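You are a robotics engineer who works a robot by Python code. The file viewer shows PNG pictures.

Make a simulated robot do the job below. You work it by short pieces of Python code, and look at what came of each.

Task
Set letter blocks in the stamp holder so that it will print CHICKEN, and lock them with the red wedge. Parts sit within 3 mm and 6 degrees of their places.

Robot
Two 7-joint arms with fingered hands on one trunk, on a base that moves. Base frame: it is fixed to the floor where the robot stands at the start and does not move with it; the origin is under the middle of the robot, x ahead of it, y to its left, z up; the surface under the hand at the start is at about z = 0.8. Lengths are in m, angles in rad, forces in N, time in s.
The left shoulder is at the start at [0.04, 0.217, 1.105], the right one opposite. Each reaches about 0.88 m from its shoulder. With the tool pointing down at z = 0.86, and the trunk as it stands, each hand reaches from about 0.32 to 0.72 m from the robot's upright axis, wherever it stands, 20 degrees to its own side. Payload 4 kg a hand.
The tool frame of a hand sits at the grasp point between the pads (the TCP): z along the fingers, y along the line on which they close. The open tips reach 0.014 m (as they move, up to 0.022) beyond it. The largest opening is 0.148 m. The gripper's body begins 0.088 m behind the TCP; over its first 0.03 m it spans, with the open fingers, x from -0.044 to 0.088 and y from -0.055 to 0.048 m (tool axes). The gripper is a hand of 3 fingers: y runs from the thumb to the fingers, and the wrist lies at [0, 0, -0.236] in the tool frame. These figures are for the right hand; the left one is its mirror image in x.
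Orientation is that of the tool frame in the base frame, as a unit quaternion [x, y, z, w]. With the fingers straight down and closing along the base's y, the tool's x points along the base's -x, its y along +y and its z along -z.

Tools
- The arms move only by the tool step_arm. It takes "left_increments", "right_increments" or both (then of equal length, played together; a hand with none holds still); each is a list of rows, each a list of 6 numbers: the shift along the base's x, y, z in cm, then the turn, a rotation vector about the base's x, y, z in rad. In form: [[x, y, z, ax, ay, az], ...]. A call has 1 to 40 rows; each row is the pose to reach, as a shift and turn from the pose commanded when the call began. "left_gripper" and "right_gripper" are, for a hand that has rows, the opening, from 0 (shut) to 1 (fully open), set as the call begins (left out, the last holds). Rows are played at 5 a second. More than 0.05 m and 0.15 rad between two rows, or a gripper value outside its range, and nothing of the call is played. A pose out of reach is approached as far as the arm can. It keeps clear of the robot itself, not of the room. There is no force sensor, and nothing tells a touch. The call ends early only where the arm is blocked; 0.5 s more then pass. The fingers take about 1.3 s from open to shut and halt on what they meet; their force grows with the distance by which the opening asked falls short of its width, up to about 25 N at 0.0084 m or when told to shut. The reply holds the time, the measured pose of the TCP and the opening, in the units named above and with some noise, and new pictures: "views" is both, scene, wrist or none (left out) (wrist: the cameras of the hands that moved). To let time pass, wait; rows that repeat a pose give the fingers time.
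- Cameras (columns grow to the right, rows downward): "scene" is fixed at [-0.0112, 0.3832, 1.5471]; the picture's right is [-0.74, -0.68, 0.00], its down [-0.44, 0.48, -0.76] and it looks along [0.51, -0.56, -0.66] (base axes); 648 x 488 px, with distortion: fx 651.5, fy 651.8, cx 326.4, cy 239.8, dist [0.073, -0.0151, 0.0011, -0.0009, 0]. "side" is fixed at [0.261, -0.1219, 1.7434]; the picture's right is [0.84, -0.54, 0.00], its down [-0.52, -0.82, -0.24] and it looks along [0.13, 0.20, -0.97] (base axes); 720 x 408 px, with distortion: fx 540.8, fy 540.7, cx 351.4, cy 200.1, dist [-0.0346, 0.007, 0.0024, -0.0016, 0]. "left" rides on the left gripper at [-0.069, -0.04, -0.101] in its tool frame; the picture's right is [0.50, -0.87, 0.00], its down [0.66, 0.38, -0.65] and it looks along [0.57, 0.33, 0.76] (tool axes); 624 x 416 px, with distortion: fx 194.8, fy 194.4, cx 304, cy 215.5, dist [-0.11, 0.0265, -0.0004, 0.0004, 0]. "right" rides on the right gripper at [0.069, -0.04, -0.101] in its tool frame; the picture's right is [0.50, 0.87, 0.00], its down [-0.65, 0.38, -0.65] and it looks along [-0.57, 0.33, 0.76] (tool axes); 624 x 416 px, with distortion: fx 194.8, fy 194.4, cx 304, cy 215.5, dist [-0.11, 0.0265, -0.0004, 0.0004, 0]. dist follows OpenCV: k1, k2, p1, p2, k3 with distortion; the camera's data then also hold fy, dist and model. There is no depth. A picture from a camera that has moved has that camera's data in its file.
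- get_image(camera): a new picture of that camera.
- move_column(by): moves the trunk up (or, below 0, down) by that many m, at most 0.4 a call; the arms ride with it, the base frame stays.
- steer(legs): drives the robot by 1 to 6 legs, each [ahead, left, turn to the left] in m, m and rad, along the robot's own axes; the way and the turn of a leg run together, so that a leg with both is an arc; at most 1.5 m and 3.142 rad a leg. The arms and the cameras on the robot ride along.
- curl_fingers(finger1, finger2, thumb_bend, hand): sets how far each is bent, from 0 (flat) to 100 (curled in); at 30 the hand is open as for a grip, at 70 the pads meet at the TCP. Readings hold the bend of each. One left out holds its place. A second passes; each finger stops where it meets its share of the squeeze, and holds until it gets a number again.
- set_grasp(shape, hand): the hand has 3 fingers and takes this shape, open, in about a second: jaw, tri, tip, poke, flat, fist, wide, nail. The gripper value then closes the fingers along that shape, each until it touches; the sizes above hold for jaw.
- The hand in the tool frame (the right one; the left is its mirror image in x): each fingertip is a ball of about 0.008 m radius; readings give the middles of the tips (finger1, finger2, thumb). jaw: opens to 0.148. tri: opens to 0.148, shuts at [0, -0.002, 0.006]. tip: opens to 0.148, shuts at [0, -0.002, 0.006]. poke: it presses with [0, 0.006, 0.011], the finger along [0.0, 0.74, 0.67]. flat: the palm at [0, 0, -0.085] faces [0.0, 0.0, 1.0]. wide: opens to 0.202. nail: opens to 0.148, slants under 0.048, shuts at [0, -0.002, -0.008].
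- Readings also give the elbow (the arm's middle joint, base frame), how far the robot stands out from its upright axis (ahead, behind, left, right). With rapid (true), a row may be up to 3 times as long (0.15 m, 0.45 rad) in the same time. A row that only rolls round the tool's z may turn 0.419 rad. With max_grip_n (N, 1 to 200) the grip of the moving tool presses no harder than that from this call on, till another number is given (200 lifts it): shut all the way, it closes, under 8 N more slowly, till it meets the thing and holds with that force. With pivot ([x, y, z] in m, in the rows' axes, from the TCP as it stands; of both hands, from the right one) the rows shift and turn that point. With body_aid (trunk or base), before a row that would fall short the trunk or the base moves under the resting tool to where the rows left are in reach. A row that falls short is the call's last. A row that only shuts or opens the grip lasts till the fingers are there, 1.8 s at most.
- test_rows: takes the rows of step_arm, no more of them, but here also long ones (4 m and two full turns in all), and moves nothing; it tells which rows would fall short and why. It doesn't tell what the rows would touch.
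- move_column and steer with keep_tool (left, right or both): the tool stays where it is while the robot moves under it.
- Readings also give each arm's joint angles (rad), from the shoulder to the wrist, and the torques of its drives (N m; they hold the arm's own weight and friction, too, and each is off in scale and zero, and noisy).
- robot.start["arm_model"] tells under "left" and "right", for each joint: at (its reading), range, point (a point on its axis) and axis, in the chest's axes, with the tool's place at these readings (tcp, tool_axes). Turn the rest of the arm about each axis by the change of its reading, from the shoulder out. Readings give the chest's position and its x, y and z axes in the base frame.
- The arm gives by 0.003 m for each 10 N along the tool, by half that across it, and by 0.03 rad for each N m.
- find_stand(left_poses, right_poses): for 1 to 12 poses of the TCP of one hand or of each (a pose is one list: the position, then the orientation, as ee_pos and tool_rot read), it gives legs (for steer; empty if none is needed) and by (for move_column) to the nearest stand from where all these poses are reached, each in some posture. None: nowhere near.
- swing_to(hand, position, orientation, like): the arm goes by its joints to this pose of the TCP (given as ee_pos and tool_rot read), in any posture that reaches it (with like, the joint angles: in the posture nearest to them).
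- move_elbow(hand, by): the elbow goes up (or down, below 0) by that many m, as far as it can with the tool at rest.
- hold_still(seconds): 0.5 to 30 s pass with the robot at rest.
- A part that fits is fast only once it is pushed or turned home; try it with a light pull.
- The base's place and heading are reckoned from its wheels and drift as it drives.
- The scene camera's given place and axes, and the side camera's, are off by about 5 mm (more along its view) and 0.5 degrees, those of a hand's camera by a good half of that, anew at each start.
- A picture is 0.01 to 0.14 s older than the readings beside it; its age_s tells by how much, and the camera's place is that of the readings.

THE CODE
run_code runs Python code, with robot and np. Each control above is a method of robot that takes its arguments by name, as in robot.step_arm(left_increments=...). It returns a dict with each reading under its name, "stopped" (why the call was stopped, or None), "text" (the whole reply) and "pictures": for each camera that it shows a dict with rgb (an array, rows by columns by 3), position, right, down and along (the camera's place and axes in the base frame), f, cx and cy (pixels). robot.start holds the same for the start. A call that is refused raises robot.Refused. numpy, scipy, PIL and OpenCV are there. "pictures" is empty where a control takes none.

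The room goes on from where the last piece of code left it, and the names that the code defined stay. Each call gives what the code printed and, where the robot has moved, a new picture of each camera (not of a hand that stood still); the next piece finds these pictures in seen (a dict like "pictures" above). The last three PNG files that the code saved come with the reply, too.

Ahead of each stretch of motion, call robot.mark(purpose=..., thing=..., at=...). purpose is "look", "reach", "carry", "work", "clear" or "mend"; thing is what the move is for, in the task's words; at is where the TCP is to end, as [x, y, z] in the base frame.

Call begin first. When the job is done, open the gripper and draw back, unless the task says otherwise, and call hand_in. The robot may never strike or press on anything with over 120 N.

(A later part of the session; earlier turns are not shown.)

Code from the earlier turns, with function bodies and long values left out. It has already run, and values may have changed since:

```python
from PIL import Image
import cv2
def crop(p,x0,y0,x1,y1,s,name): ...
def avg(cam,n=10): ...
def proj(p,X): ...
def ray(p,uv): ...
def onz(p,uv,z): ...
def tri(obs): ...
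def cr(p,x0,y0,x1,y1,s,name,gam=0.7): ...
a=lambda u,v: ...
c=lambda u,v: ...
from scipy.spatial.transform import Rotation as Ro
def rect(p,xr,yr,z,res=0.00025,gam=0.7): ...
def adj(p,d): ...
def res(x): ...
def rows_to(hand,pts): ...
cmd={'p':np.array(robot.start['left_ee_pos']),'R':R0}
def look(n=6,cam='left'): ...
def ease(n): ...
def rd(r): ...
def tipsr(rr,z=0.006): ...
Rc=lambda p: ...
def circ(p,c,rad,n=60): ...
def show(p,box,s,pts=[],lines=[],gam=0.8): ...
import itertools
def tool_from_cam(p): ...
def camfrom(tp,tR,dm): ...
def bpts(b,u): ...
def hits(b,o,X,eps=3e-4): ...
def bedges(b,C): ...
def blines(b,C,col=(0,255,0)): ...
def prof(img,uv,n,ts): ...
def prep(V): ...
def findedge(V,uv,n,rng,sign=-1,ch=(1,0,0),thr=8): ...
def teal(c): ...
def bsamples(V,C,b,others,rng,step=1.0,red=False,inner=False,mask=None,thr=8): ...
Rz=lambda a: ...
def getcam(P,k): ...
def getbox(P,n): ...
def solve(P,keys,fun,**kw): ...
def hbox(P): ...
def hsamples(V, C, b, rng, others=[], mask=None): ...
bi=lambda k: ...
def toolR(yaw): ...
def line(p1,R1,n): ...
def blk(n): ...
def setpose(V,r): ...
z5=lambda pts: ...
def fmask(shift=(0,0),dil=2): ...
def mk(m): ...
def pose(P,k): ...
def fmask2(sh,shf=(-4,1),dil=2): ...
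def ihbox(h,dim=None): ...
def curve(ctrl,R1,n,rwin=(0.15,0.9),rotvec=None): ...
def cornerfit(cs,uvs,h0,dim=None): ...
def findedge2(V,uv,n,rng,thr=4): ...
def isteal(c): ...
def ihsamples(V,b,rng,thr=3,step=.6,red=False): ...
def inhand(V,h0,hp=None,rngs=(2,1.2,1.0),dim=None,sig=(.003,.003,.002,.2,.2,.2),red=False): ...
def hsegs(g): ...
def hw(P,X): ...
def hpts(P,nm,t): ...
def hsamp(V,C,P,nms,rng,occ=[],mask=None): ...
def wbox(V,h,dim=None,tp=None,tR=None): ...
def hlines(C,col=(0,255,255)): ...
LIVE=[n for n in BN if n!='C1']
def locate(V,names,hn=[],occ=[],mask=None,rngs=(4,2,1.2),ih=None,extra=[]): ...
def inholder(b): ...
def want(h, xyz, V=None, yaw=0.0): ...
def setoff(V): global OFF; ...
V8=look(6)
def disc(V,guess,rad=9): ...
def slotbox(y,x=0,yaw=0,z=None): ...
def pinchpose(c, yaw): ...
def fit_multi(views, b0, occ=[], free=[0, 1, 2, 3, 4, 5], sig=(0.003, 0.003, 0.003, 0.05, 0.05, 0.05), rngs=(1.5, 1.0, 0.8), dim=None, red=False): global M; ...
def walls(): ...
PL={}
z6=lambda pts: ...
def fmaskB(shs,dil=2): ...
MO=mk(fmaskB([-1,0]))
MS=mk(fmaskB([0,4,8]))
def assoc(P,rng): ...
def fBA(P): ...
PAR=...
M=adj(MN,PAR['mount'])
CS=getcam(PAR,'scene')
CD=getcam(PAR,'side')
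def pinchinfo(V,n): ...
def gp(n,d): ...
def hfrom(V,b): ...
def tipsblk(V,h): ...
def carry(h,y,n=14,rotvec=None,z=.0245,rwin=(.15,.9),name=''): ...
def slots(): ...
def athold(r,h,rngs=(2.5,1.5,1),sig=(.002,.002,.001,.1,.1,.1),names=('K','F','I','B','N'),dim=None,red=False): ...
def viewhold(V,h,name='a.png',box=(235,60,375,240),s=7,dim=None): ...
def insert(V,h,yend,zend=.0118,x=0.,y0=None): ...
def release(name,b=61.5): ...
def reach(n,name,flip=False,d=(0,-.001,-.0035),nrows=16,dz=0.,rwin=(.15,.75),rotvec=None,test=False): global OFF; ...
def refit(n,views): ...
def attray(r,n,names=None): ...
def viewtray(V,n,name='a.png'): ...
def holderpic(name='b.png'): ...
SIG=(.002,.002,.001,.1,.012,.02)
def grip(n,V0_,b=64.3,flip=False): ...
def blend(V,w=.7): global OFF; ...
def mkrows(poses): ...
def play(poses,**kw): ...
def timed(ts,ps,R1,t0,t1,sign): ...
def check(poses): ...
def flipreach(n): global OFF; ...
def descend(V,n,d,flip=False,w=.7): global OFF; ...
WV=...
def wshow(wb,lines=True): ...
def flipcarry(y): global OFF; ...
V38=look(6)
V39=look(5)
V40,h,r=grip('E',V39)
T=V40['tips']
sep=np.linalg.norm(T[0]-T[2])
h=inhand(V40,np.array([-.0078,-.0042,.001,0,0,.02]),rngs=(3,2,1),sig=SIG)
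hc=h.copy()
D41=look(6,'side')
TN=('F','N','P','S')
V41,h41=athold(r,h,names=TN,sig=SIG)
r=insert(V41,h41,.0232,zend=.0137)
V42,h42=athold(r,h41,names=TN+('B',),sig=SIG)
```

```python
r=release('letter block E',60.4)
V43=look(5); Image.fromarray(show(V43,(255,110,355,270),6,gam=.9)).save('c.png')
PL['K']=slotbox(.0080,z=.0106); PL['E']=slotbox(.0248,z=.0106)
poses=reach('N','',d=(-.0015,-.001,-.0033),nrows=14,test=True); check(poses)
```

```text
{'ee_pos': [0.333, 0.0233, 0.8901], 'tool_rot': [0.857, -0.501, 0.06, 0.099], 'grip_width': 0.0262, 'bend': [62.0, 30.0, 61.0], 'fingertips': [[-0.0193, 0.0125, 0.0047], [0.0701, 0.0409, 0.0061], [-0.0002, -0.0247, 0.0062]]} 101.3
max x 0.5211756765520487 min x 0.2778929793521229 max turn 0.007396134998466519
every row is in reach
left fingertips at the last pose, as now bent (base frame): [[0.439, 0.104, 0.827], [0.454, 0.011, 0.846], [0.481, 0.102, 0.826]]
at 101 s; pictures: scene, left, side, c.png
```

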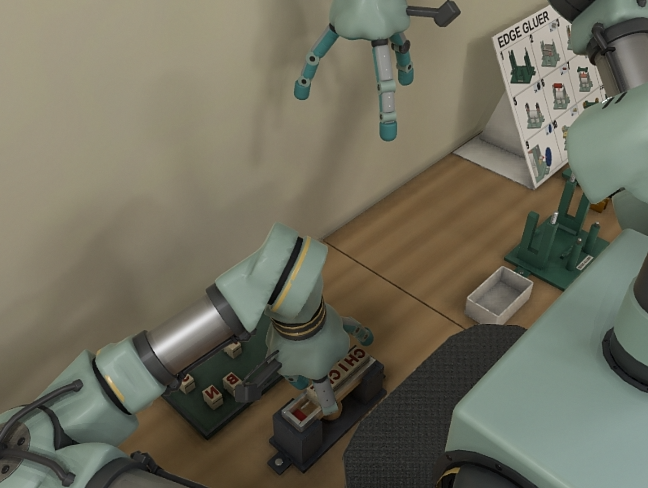

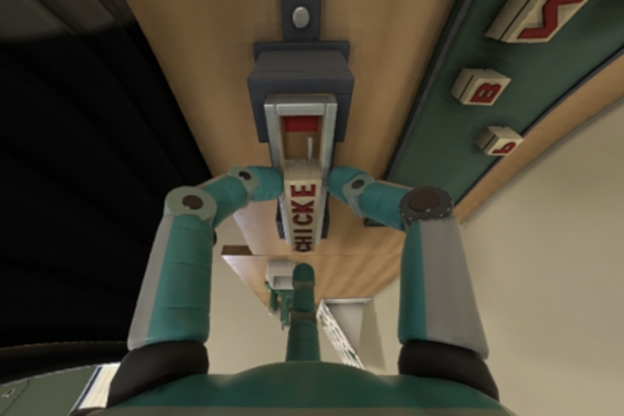

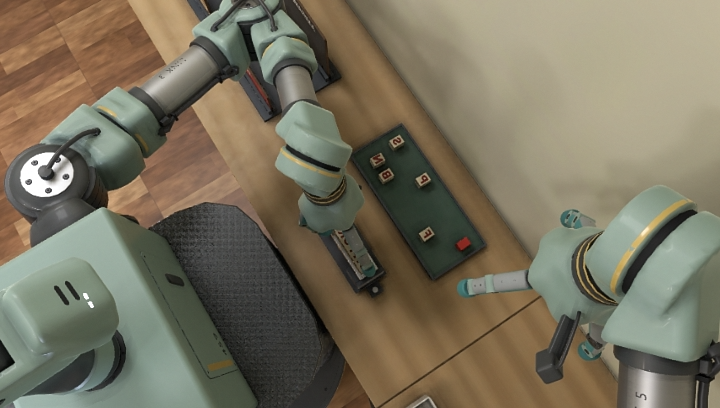

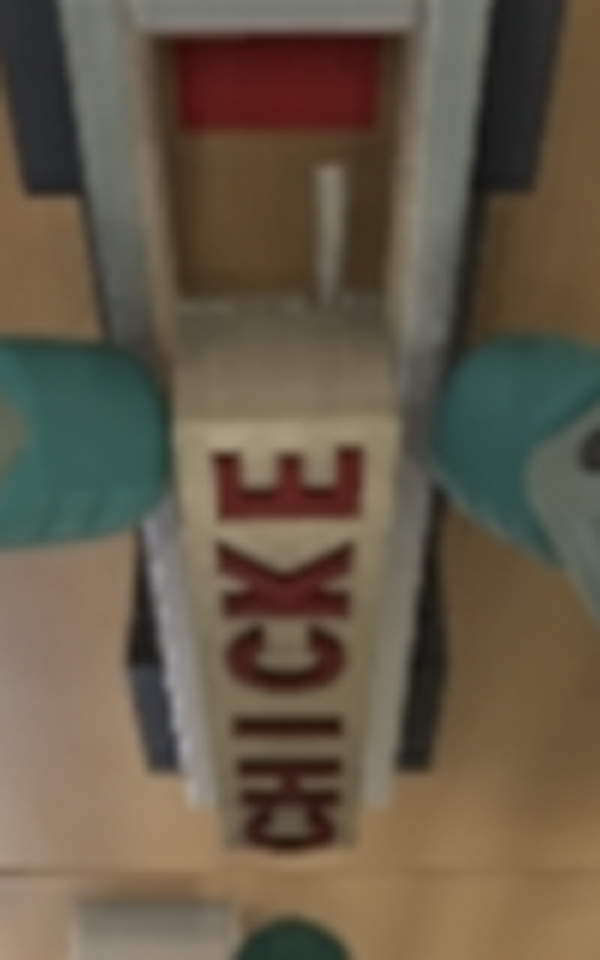

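```python
poses=[(p+np.array([dx,0,0]),R) for (p,R),dx in zip(poses,[-.001,-.002,-.0015]+[0]*40)]
robot.mark(purpose='reach',thing='letter block N',at=[float(v) for v in poses[-1][0]])
r=play(poses); rd(r)
V44=look(5); setpose(V44,r); locate(V44,LIVE,mask=MS); pinchinfo(V44,'N'); viewtray(V44,'N'); S44,D44=holderpic()
```

```text
{'ee_pos': [0.4586, 0.0949, 0.8352], 'tool_rot': [0.848, -0.52, 0.051, 0.091], 'grip_width': 0.0311, 'bend': [60.0, 30.0, 60.0], 'fingertips': [[-0.0228, 0.0129, 0.0057], [0.0701, 0.0409, 0.0061], [0.0003, -0.0261, 0.0059]]} 105.0
loc 295 med 0.17 d [ 0.  -1.4  0.2  1.9 -1.4 -0.7] sd [0.06 0.08 0.09] off [-1.5  0.6  3.3] [ 2.2 -2.3  2.6]
tips in block frame [[-23.9, 2.6, -2.3], [-1.5, -89.9, 16.8], [21.4, 2.2, -2.2]]
at 105 s; pictures: scene, left, side, a.png, b.png
```

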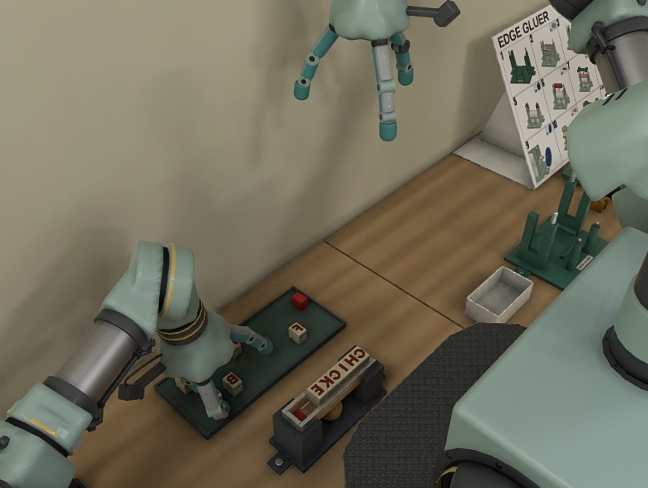

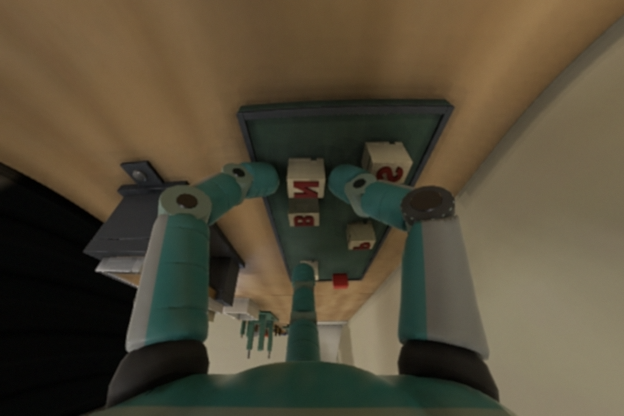

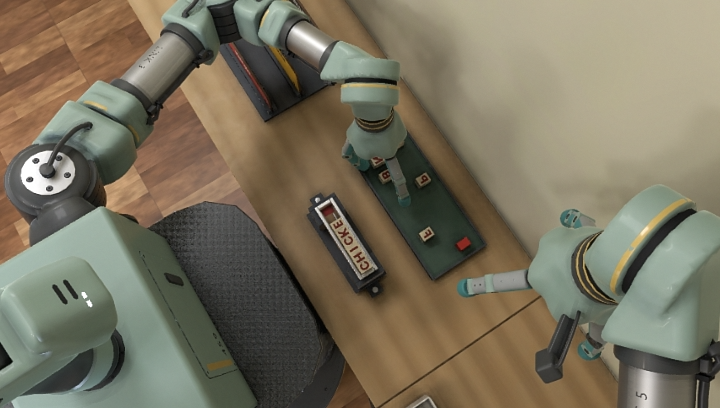

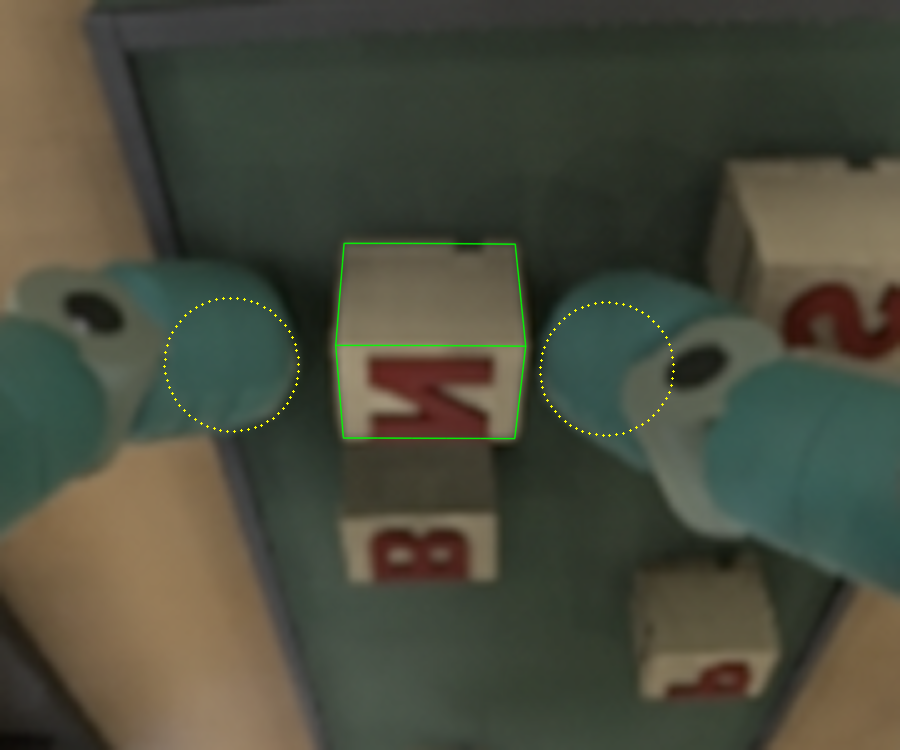

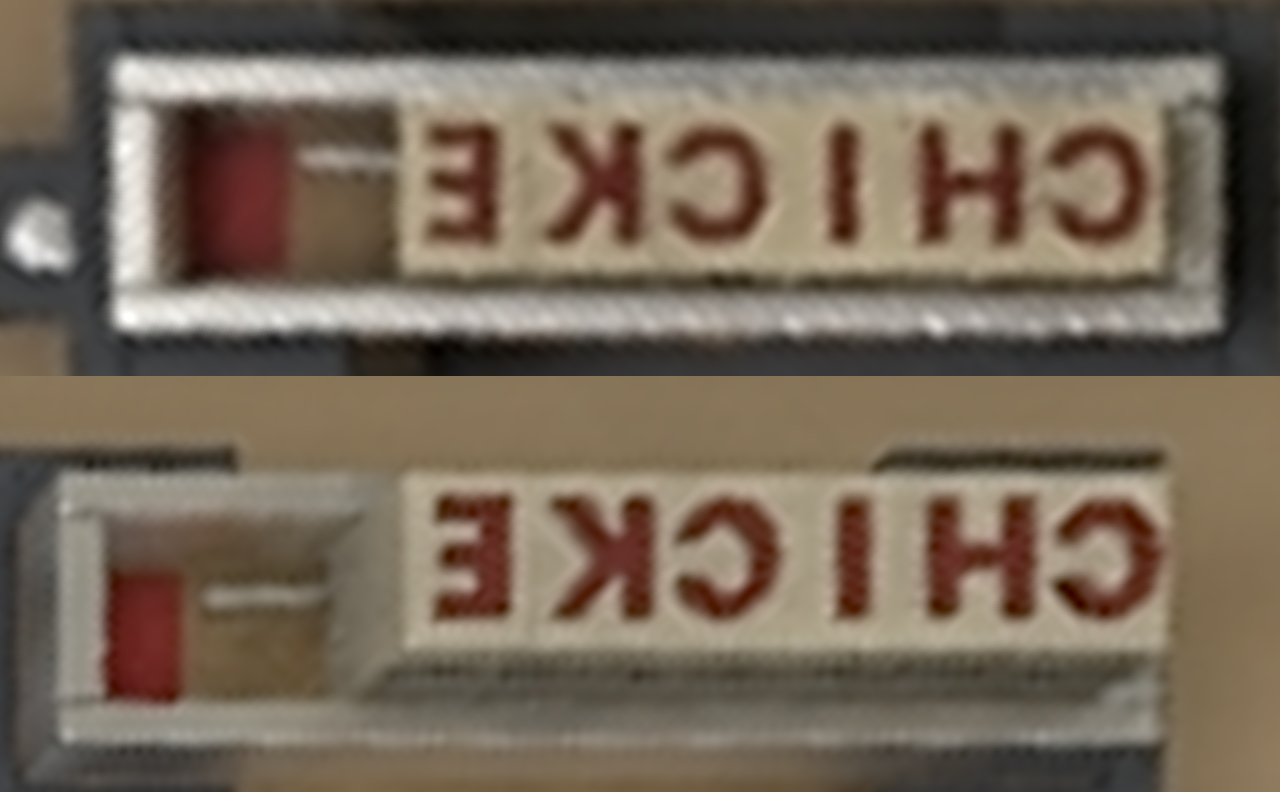

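```python
PL['E']=slotbox(.0238,z=.0106)
dp=np.array([0,-.0008,-.0012]); r=play([(cmd['p']+dp,cmd['R'])]); V44b=dict(V44); V44b['p']=V44['p']+dp
def grip(n,b=64.3,hz=.0022,**kw):
    r=robot.curl_fingers(finger1=b,thumb_bend=b,hand='left'); rd(r)
    V=look(5); setpose(V,r)
    h=inhand(V,np.array([-.0082,-.0044,hz,0,0,.02]),rngs=(3,2,1),sig=SIG,**kw); tipsblk(V,h)
    return V,h,r
V45,h,r=grip('N')
T=V45['tips']; sep=np.linalg.norm(T[0]-T[2]); print(sep)
Image.fromarray(show(V45,(250,130,360,230),8,lines=blines(ihbox(h),M),pts=[(V45['Q'],(255,0,0))])).save('b.png')
if sep<.0365 and h[2]<.0042:
    LIVE.remove('N'); OFF=(np.array([-.0016,.0003,.0018]),Ro.identity())
    hc=h.copy(); hc[3:]=np.radians([1.2,1.,1.])
    r=carry(hc,.0445,n=13,name='letter block N'); rd(r)
    TN=('F','B','P','S')
    V46,h46=athold(r,h,names=TN,sig=SIG); viewhold(V46,h46)
```

```text
{'ee_pos': [0.4584, 0.0937, 0.8337], 'tool_rot': [0.848, -0.52, 0.051, 0.091], 'grip_width': 0.0196, 'bend': [63.0, 30.0, 64.0], 'fingertips': [[-0.0174, 0.0104, 0.0069], [0.0701, 0.0409, 0.0061], [-0.0004, -0.0201, 0.007]]} 106.9
inhand 196 med 0.12 [-9.1 -5.   2.1] [-0.8  1.1  1. ] sd [0.1 0.1 0.2] [0.2 0.3 0.4]
tips in held block [[-17.5, -1.2, -4.9], [-2.0, -90.6, 13.9], [17.5, -1.2, -4.4]]
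0.03491790371714774
{'ee_pos': [0.3336, 0.0429, 0.9035], 'tool_rot': [0.856, -0.504, 0.065, 0.095], 'grip_width': 0.0193, 'bend': [63.0, 30.0, 65.0], 'fingertips': [[-0.0169, 0.0101, 0.006], [0.0701, 0.0409, 0.0061], [-0.0004, -0.0201, 0.007]]} 109.9
inhand 148 med 0.13 [-8.8 -5.   2.3] [1.  3.1 0.6] sd [0.1 0.1 0.3] [0.3 0.4 0.4]
tips in held block [[-16.9, -1.1, -4.4], [-2.1, -89.7, 16.8], [17.5, -0.9, -3.7]]
loc 731 med 0.13 d [ 0.9 -0.6 -1.7  0.9 -3.2 -0.9] sd [0.05 0.09 0.13] off [-0.6 -0.8  2.9] [ 1.1 -5.   4. ]
top [ 1.1 43.  25.5] bottom [ 0.5 43.   6.2] rot deg [-0.1  1.8 -0.2]
at 110 s; pictures: scene, left, side, b.png, a.png
```

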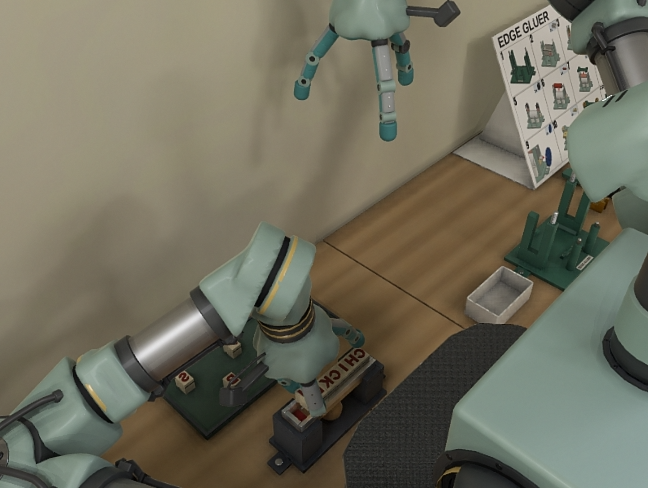

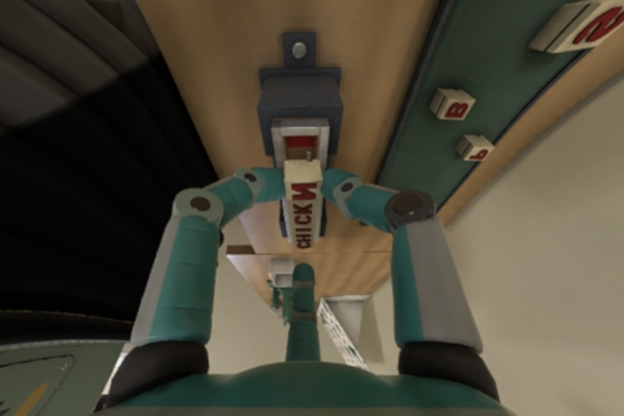

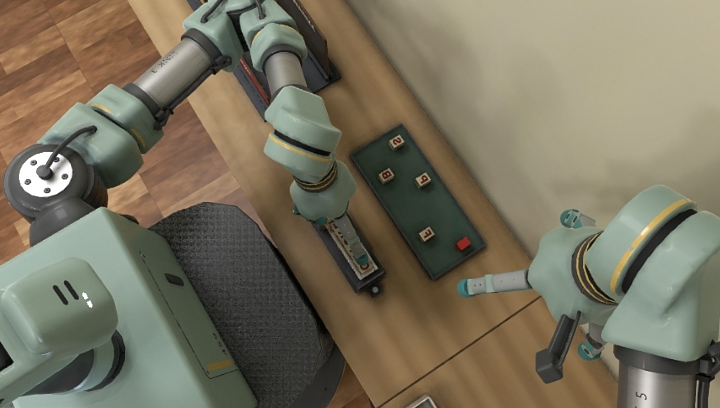

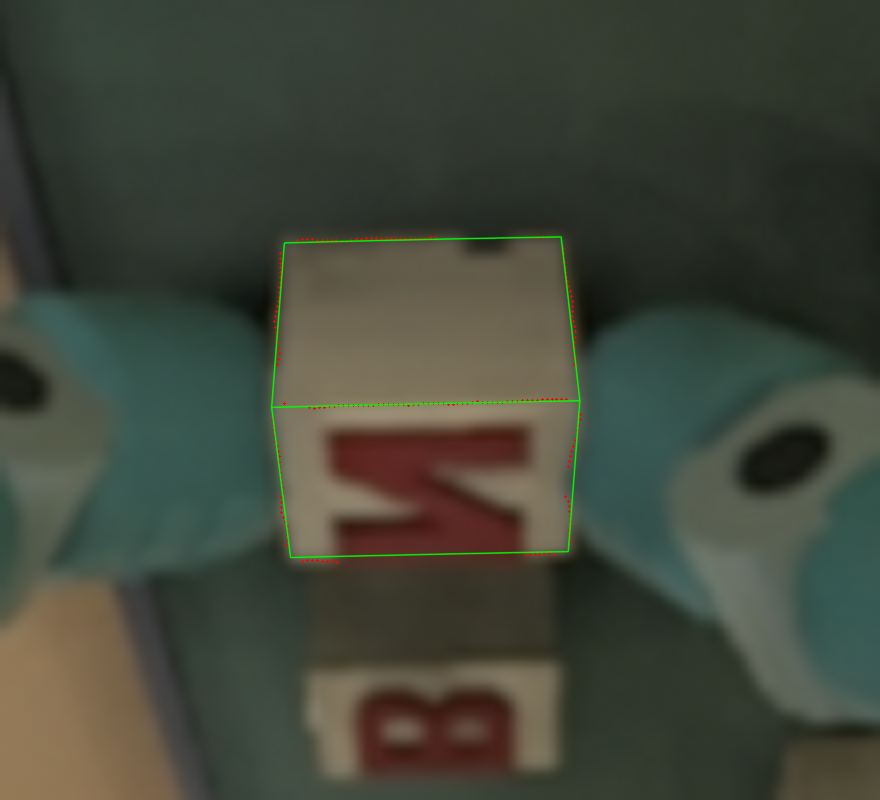

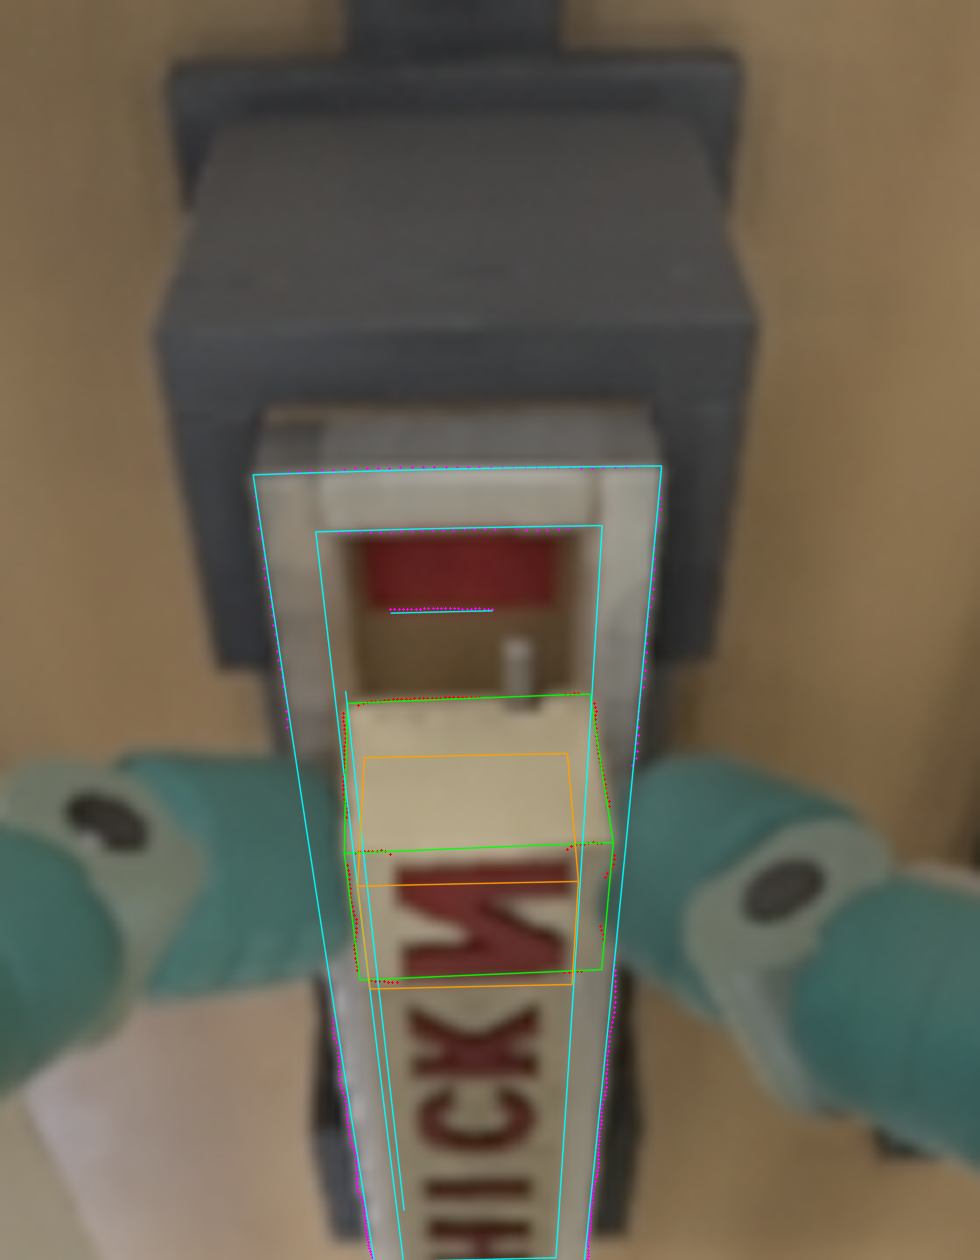

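```python
blend(V46); hI=h46.copy(); hI[4]*=.7
r=insert(V46,hI,.0387,zend=.0130); rd(r)
V47,h47=athold(r,h46,names=TN,sig=SIG); viewhold(V47,h47)
```

```text
{'ee_pos': [0.3326, 0.0399, 0.8894], 'tool_rot': [0.856, -0.504, 0.069, 0.093], 'grip_width': 0.0193, 'bend': [64.0, 30.0, 64.0], 'fingertips': [[-0.0169, 0.0101, 0.006], [0.0701, 0.0409, 0.0061], [0.0004, -0.0208, 0.0071]]} 111.9
inhand 140 med 0.21 [-7.3 -5.2  3.2] [4.7 3.1 1.9] sd [0.1 0.1 0.3] [0.4 0.4 0.4]
tips in held block [[-17.9, 0.4, -3.9], [-5.3, -87.0, 22.9], [17.6, -0.6, -3.1]]
loc 702 med 0.13 d [ 0.1 -0.6 -0.2  1.4 -3.6 -2.3] sd [0.04 0.08 0.12] off [-1.3  0.7  2.7] [-0.6  2.1 -0.1]
top [ 0.3 38.7 12.4] bottom [-0.1 39.9 -6.8] rot deg [3.6 1.3 1.2]
at 112 s; pictures: scene, left, side, a.png
```

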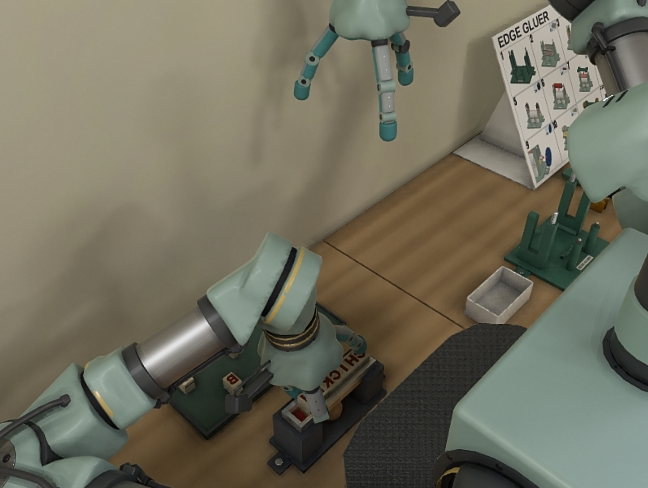

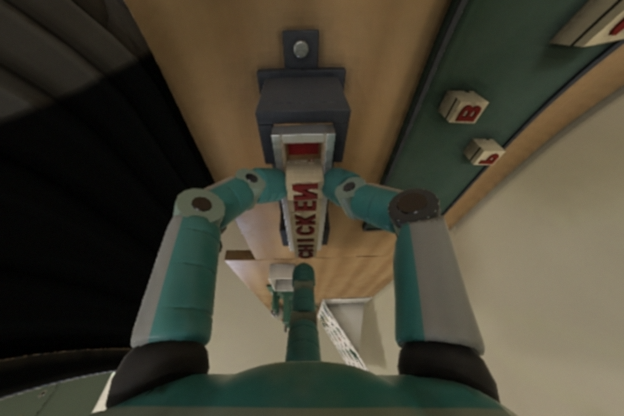

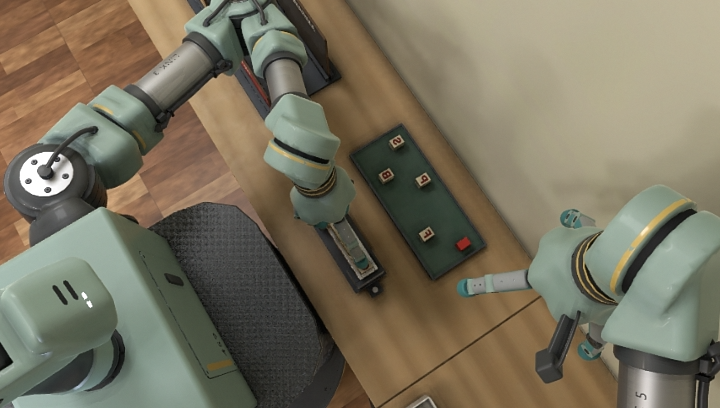

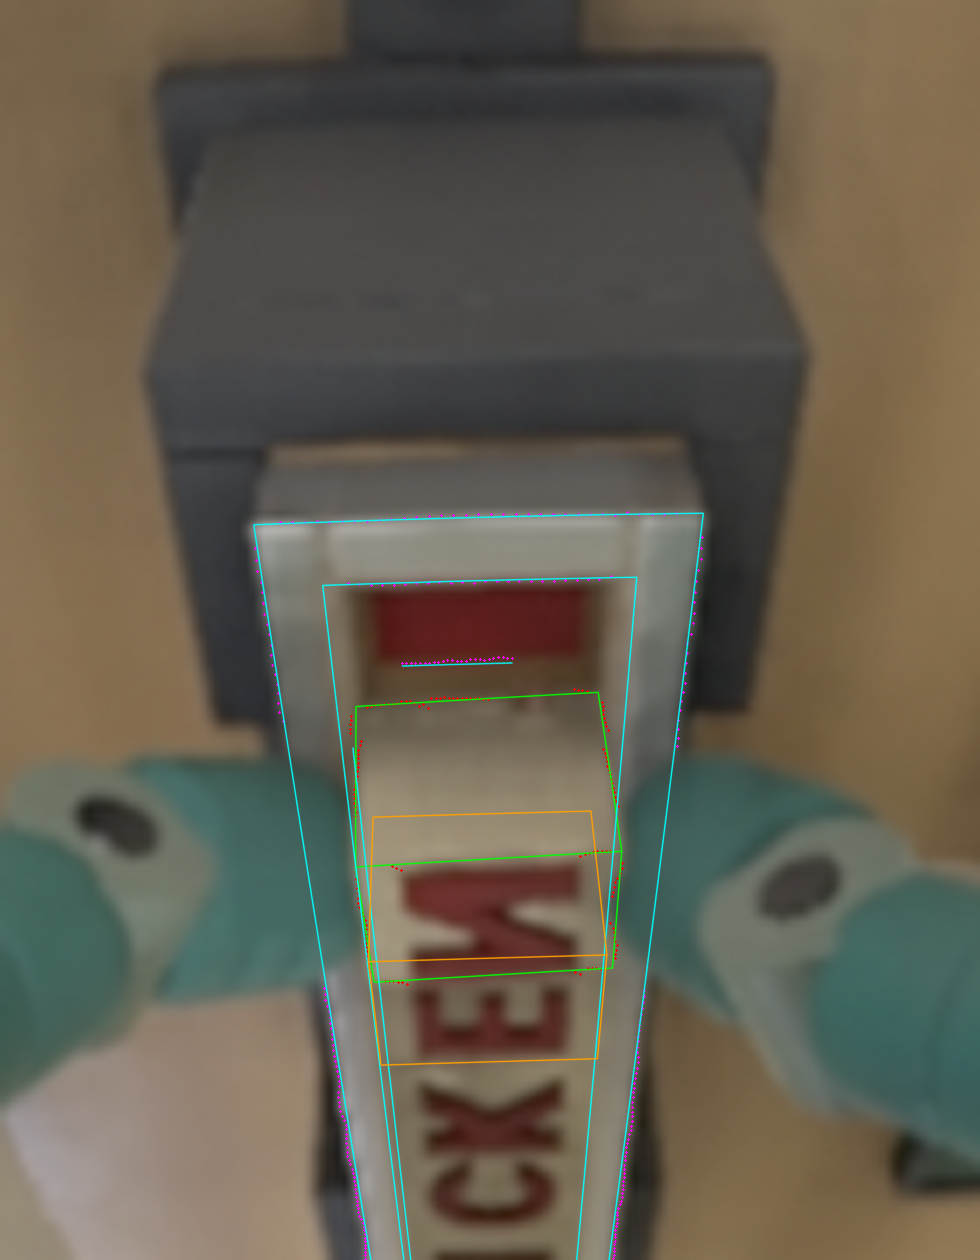

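```python
r=release('letter block N',60.0)
V48=look(5); Image.fromarray(show(V48,(255,110,355,270),6,gam=.9)).save('c.png')
PL['N']=slotbox(.0402,z=.0106)
# wedge: rounded box, fitted on its outline
def wsil(wb,rho,C,n=72):
    # outline points of a box with rounded edges: support points along directions normal to the line of sight
    c=bpts(wb,[0,0,-.5])[0]; hd=wb[2]/2-rho; v=c-C['position']; v/=np.linalg.norm(v)
    sph=c+(np.array(list(itertools.product([-1,1],repeat=3)))*hd)@wb[1].T
    pts=np.vstack([proj(C,circ(C,s,rho,24)) for s in sph]); return pts
def whull(wb,rho,C):
    pts=wsil(wb,rho,C); return pts[cv2.convexHull(pts.astype(np.float32),returnPoints=False).ravel()]
def wassoc(V,C,wb,rho,rng,mask=None):
    H_=whull(wb,rho,C); cen=H_.mean(0); uv=[];nn=[]
    for a_,b_ in zip(H_,np.roll(H_,-1,0)):
        Ln=np.linalg.norm(b_-a_)
        if Ln<4: continue
        n=np.array([(b_-a_)[1],-(b_-a_)[0]])/Ln; n*=np.sign(n@(a_-cen))
        for t in np.linspace(.12,.88,int(Ln*.76)): uv.append(a_+(b_-a_)*t); nn.append(n)
    uv=np.array(uv);nn=np.array(nn)
    t,ok,g,ci,co=findedge2(V,uv,nn,rng,5); ok&=(ci[:,0]>1.4*ci[:,1])&(co[:,0]<1.45*co[:,1])
    if mask is not None: ok&=mask(None,uv)
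    return (uv+nn*t[:,None])[ok],nn[ok]
def wres(C,wb,rho,Q,N):
    H_=whull(wb,rho,C); e=np.roll(H_,-1,0)-H_; Ln=np.linalg.norm(e,axis=1); k=Ln>2.5; n=np.c_[e[k,1],-e[k,0]]/Ln[k,None]; a_=H_[k]; n*=np.sign(((a_-H_.mean(0))*n).sum(1))[:,None]
    j=(N@n.T).argmax(1); return ((a_[j]-Q)*n[j]).sum(1)
RHO=.0012
PW={'w':np.array([.5024,-.1028,.828,.03]),'d':np.array([.022,.015,.018])}
mkw=lambda P:(P['w'][:3],Rz(P['w'][3]),P['d'])
for rng in [2,1.2,1]:
    Ow=[(C,)+wassoc(V,C,mkw(PW),RHO,rng) for V,C in WV if V is not V8]
    def f(P):
        e=np.concatenate([wres(C,mkw(P),RHO,Q,N) for C,Q,N in Ow])/.4
        return np.r_[e,(P['w'][2]-P['d'][2]-(PAR['zt'][0]-.0198))/.0003],np.r_[np.full(len(e),.8),0]
    PW,sd=solve(PW,['w','d'],f,its=3)
print(PW,sd,np.median(np.abs(f(PW)[0]))*.4)
WD=PW['d'].copy(); w0=PW['w'].copy()
def wrefit(views,rngs=(2.5,1.2,1)):
    global PW
    z=PW['w'][2]
    for rng in rngs:
        Ow=[(C,)+wassoc(V,C,mkw(PW),RHO,rng,V.get('mask')) for V,C in views]
        def f(P):
            e=np.concatenate([wres(C,mkw(P),RHO,Q,N) for C,Q,N in Ow])/.4
            return np.r_[e,(P['w'][2]-z)/.00005],np.r_[np.full(len(e),.8),0]
        PW,sd=solve(PW,['w'],f,its=3)
    print('wedge',PW['w'],sd['w'],[len(o[1]) for o in Ow])
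wrefit([(S44,CS),(D44,CD)])
```

```text
{'ee_pos': [0.3326, 0.0395, 0.8889], 'tool_rot': [0.856, -0.505, 0.07, 0.092], 'grip_width': 0.0332, 'bend': [59.0, 30.0, 60.0], 'fingertips': [[-0.0219, 0.0146, 0.0075], [0.0701, 0.0409, 0.0061], [-0.0001, -0.028, 0.0069]]} 113.4
{'w': array([ 0.5024, -0.1024,  0.8284,  0.0393]), 'd': array([0.0224, 0.0146, 0.0189])} {'w': array([0.    , 0.    , 0.0001, 0.0045]), 'd': array([0.0001, 0.0001, 0.0001])} 0.2865339593938277
wedge [ 0.5024 -0.1031  0.8284  0.0412] [0.0002 0.0002 0.     0.0301] [28, 18]
at 113 s; pictures: scene, left, side, c.png
```

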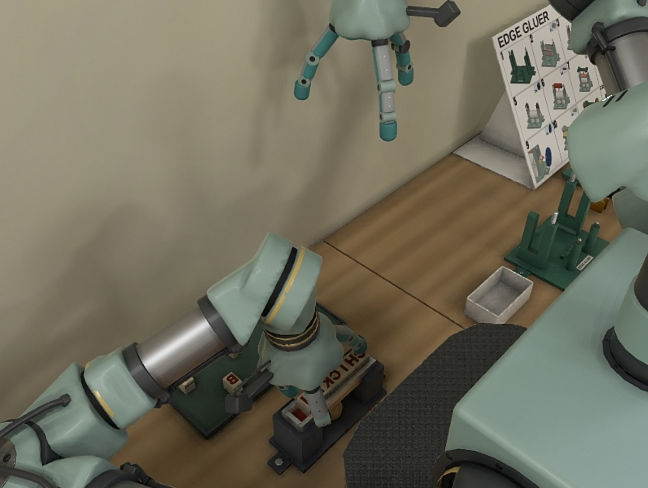

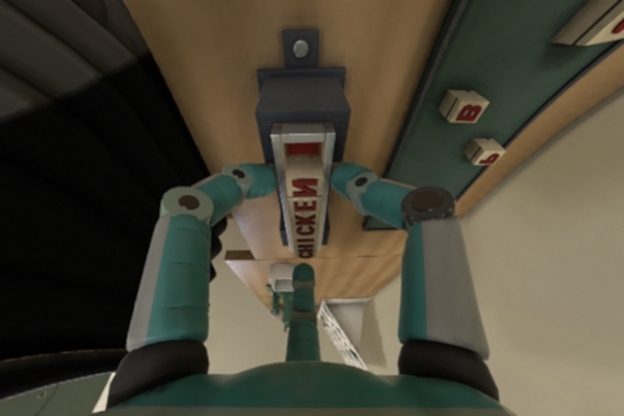

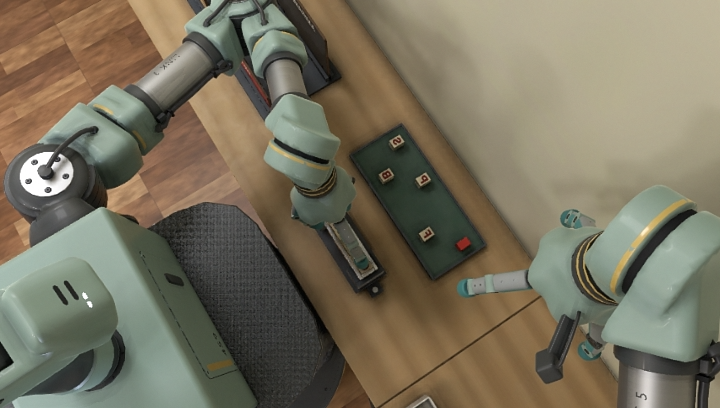

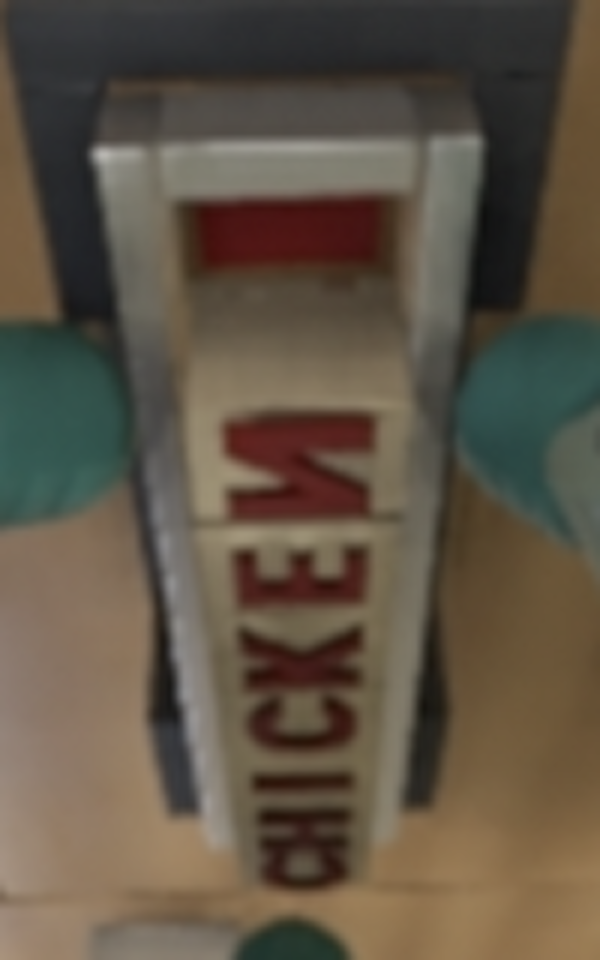

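```python
PAR['W']=np.array([PW['w'][0],-.1028,PW['w'][3]])
dW=(0,-.0012,PW['w'][2]-PAR['zt'][0]-.004)
poses=reach('W','',d=dW,nrows=17,test=True); check(poses); print(np.array([p for p,_ in poses])[:8])
robot.mark(purpose='reach',thing='red wedge',at=[float(v) for v in poses[-1][0]])
r=play(poses); rd(r)
V49=look(5); setpose(V49,r); locate(V49,LIVE,mask=MS); V49['mask']=MO
wrefit([(V49,V49['C'])]); wb=mkw(PW)
print('tips',np.round(((V49['p']+V49['R'].apply(V49['tips']))-wb[0])@wb[1]*1e3,1).tolist())
Image.fromarray(show(V49,(240,120,370,240),8,lines=[(np.vstack([whull(wb,RHO,V49['C'])]*2),(0,255,0))])).save('a.png')
S49,D49=holderpic()
```

```text
max x 0.5615083463476057 min x 0.27567486552053255 max turn 0.007990350290119547
every row is in reach
left fingertips at the last pose, as now bent (base frame): [[0.478, -0.103, 0.823], [0.506, -0.194, 0.844], [0.526, -0.1, 0.823]]
[[ 0.3341  0.0386  0.8891]
 [ 0.3348  0.0379  0.8967]
 [ 0.3386  0.0345  0.9083]
 [ 0.3498  0.0246  0.9177]
 [ 0.3658  0.0103  0.9191]
 [ 0.3821 -0.0041  0.9173]
 [ 0.3982 -0.0184  0.9144]
 [ 0.4143 -0.0327  0.9109]]
{'ee_pos': [0.5024, -0.1135, 0.8329], 'tool_rot': [0.871, -0.479, 0.055, 0.09], 'grip_width': 0.0318, 'bend': [60.0, 30.0, 60.0], 'fingertips': [[-0.0229, 0.0125, 0.0061], [0.0701, 0.0409, 0.0061], [-0.0006, -0.0278, 0.0055]]} 117.8

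Python died in this piece (out of memory, or a crash in a library). The names are as they were before it; the robot is as its last call left it.
at 118 s; pictures: scene, left, side
```

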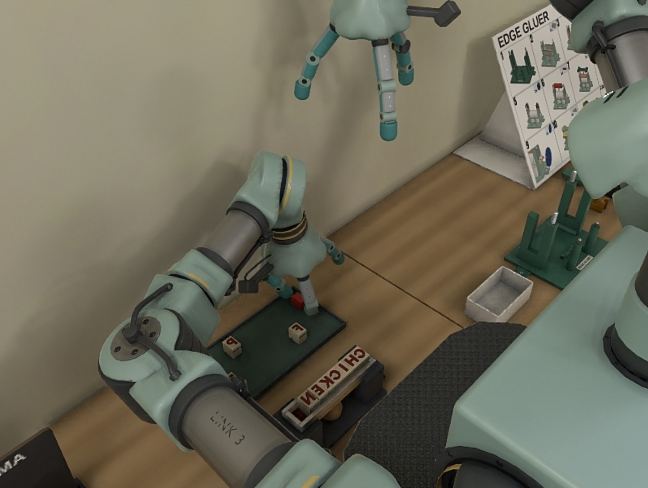

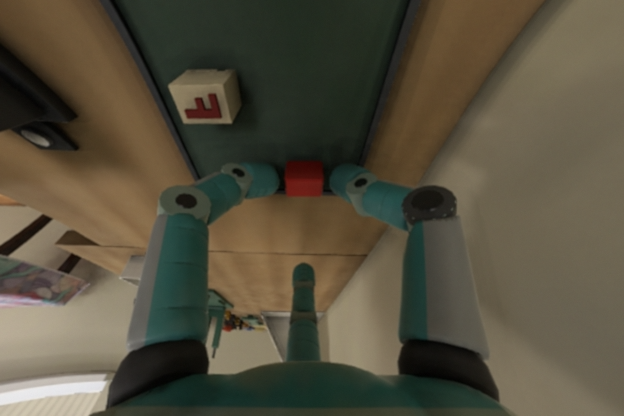

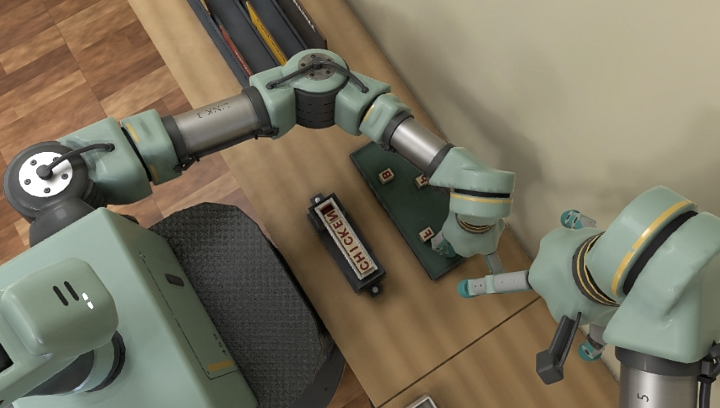

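```python
print(cmd['p'])
PAR['W']=np.array([PW['w'][0],-.1028,PW['w'][3]])
dW=(0,-.0012,PW['w'][2]-PAR['zt'][0]-.004)
poses=reach('W','',d=dW,nrows=17,test=True); print(poses[0][0],poses[-1][0])
cmd['p'],cmd['R']=np.array(poses[-1][0]),poses[-1][1]
_bs=bsamples
def bsamples(V,C,b,*a,**k):
    v=b[0]-C['position']
    if v@C['along']/np.linalg.norm(v)<.42: return np.zeros((0,3)),np.zeros((0,2)),np.zeros((0,2)),np.zeros(0)
    return _bs(V,C,b,*a,**k)
r={'left_ee_pos':[0.5024,-0.1135,0.8329],'left_tool_rot':[0.871,-0.479,0.055,0.09],'left_fingertips':[[-0.0229,0.0125,0.0061],[0.0701,0.0409,0.0061],[-0.0006,-0.0278,0.0055]]}
V49=look(5); setpose(V49,r); locate(V49,['F'],mask=MS); V49['mask']=MO
wrefit([(V49,V49['C'])]); wb=mkw(PW)
print('tips',np.round(((V49['p']+V49['R'].apply(V49['tips']))-wb[0])@wb[1]*1e3,1).tolist())
Image.fromarray(show(V49,(240,120,370,240),8,lines=[(np.vstack([whull(wb,RHO,V49['C'])]*2),(0,255,0))])).save('a.png')
S49,D49=holderpic()
```

```text
[0.334  0.0386 0.8865]
[0.3341 0.0386 0.8891] [ 0.5045 -0.1128  0.8305]
loc 267 med 0.15 d [ 0.2  0.2  0.3 -0.3  2.4 -2.2] sd [0.12 0.09 0.17] off [-1.9 -0.4  2.7] [-2.3  3.4 -2.7]
wedge [ 0.5026 -0.1033  0.8284  0.0387] [0.0001 0.0001 0.     0.0121] [53]
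tips [[-22.6, 2.0, -4.1], [-0.6, -90.6, 15.8], [23.4, 3.0, -3.7]]
at 118 s; pictures: a.png, b.png
```

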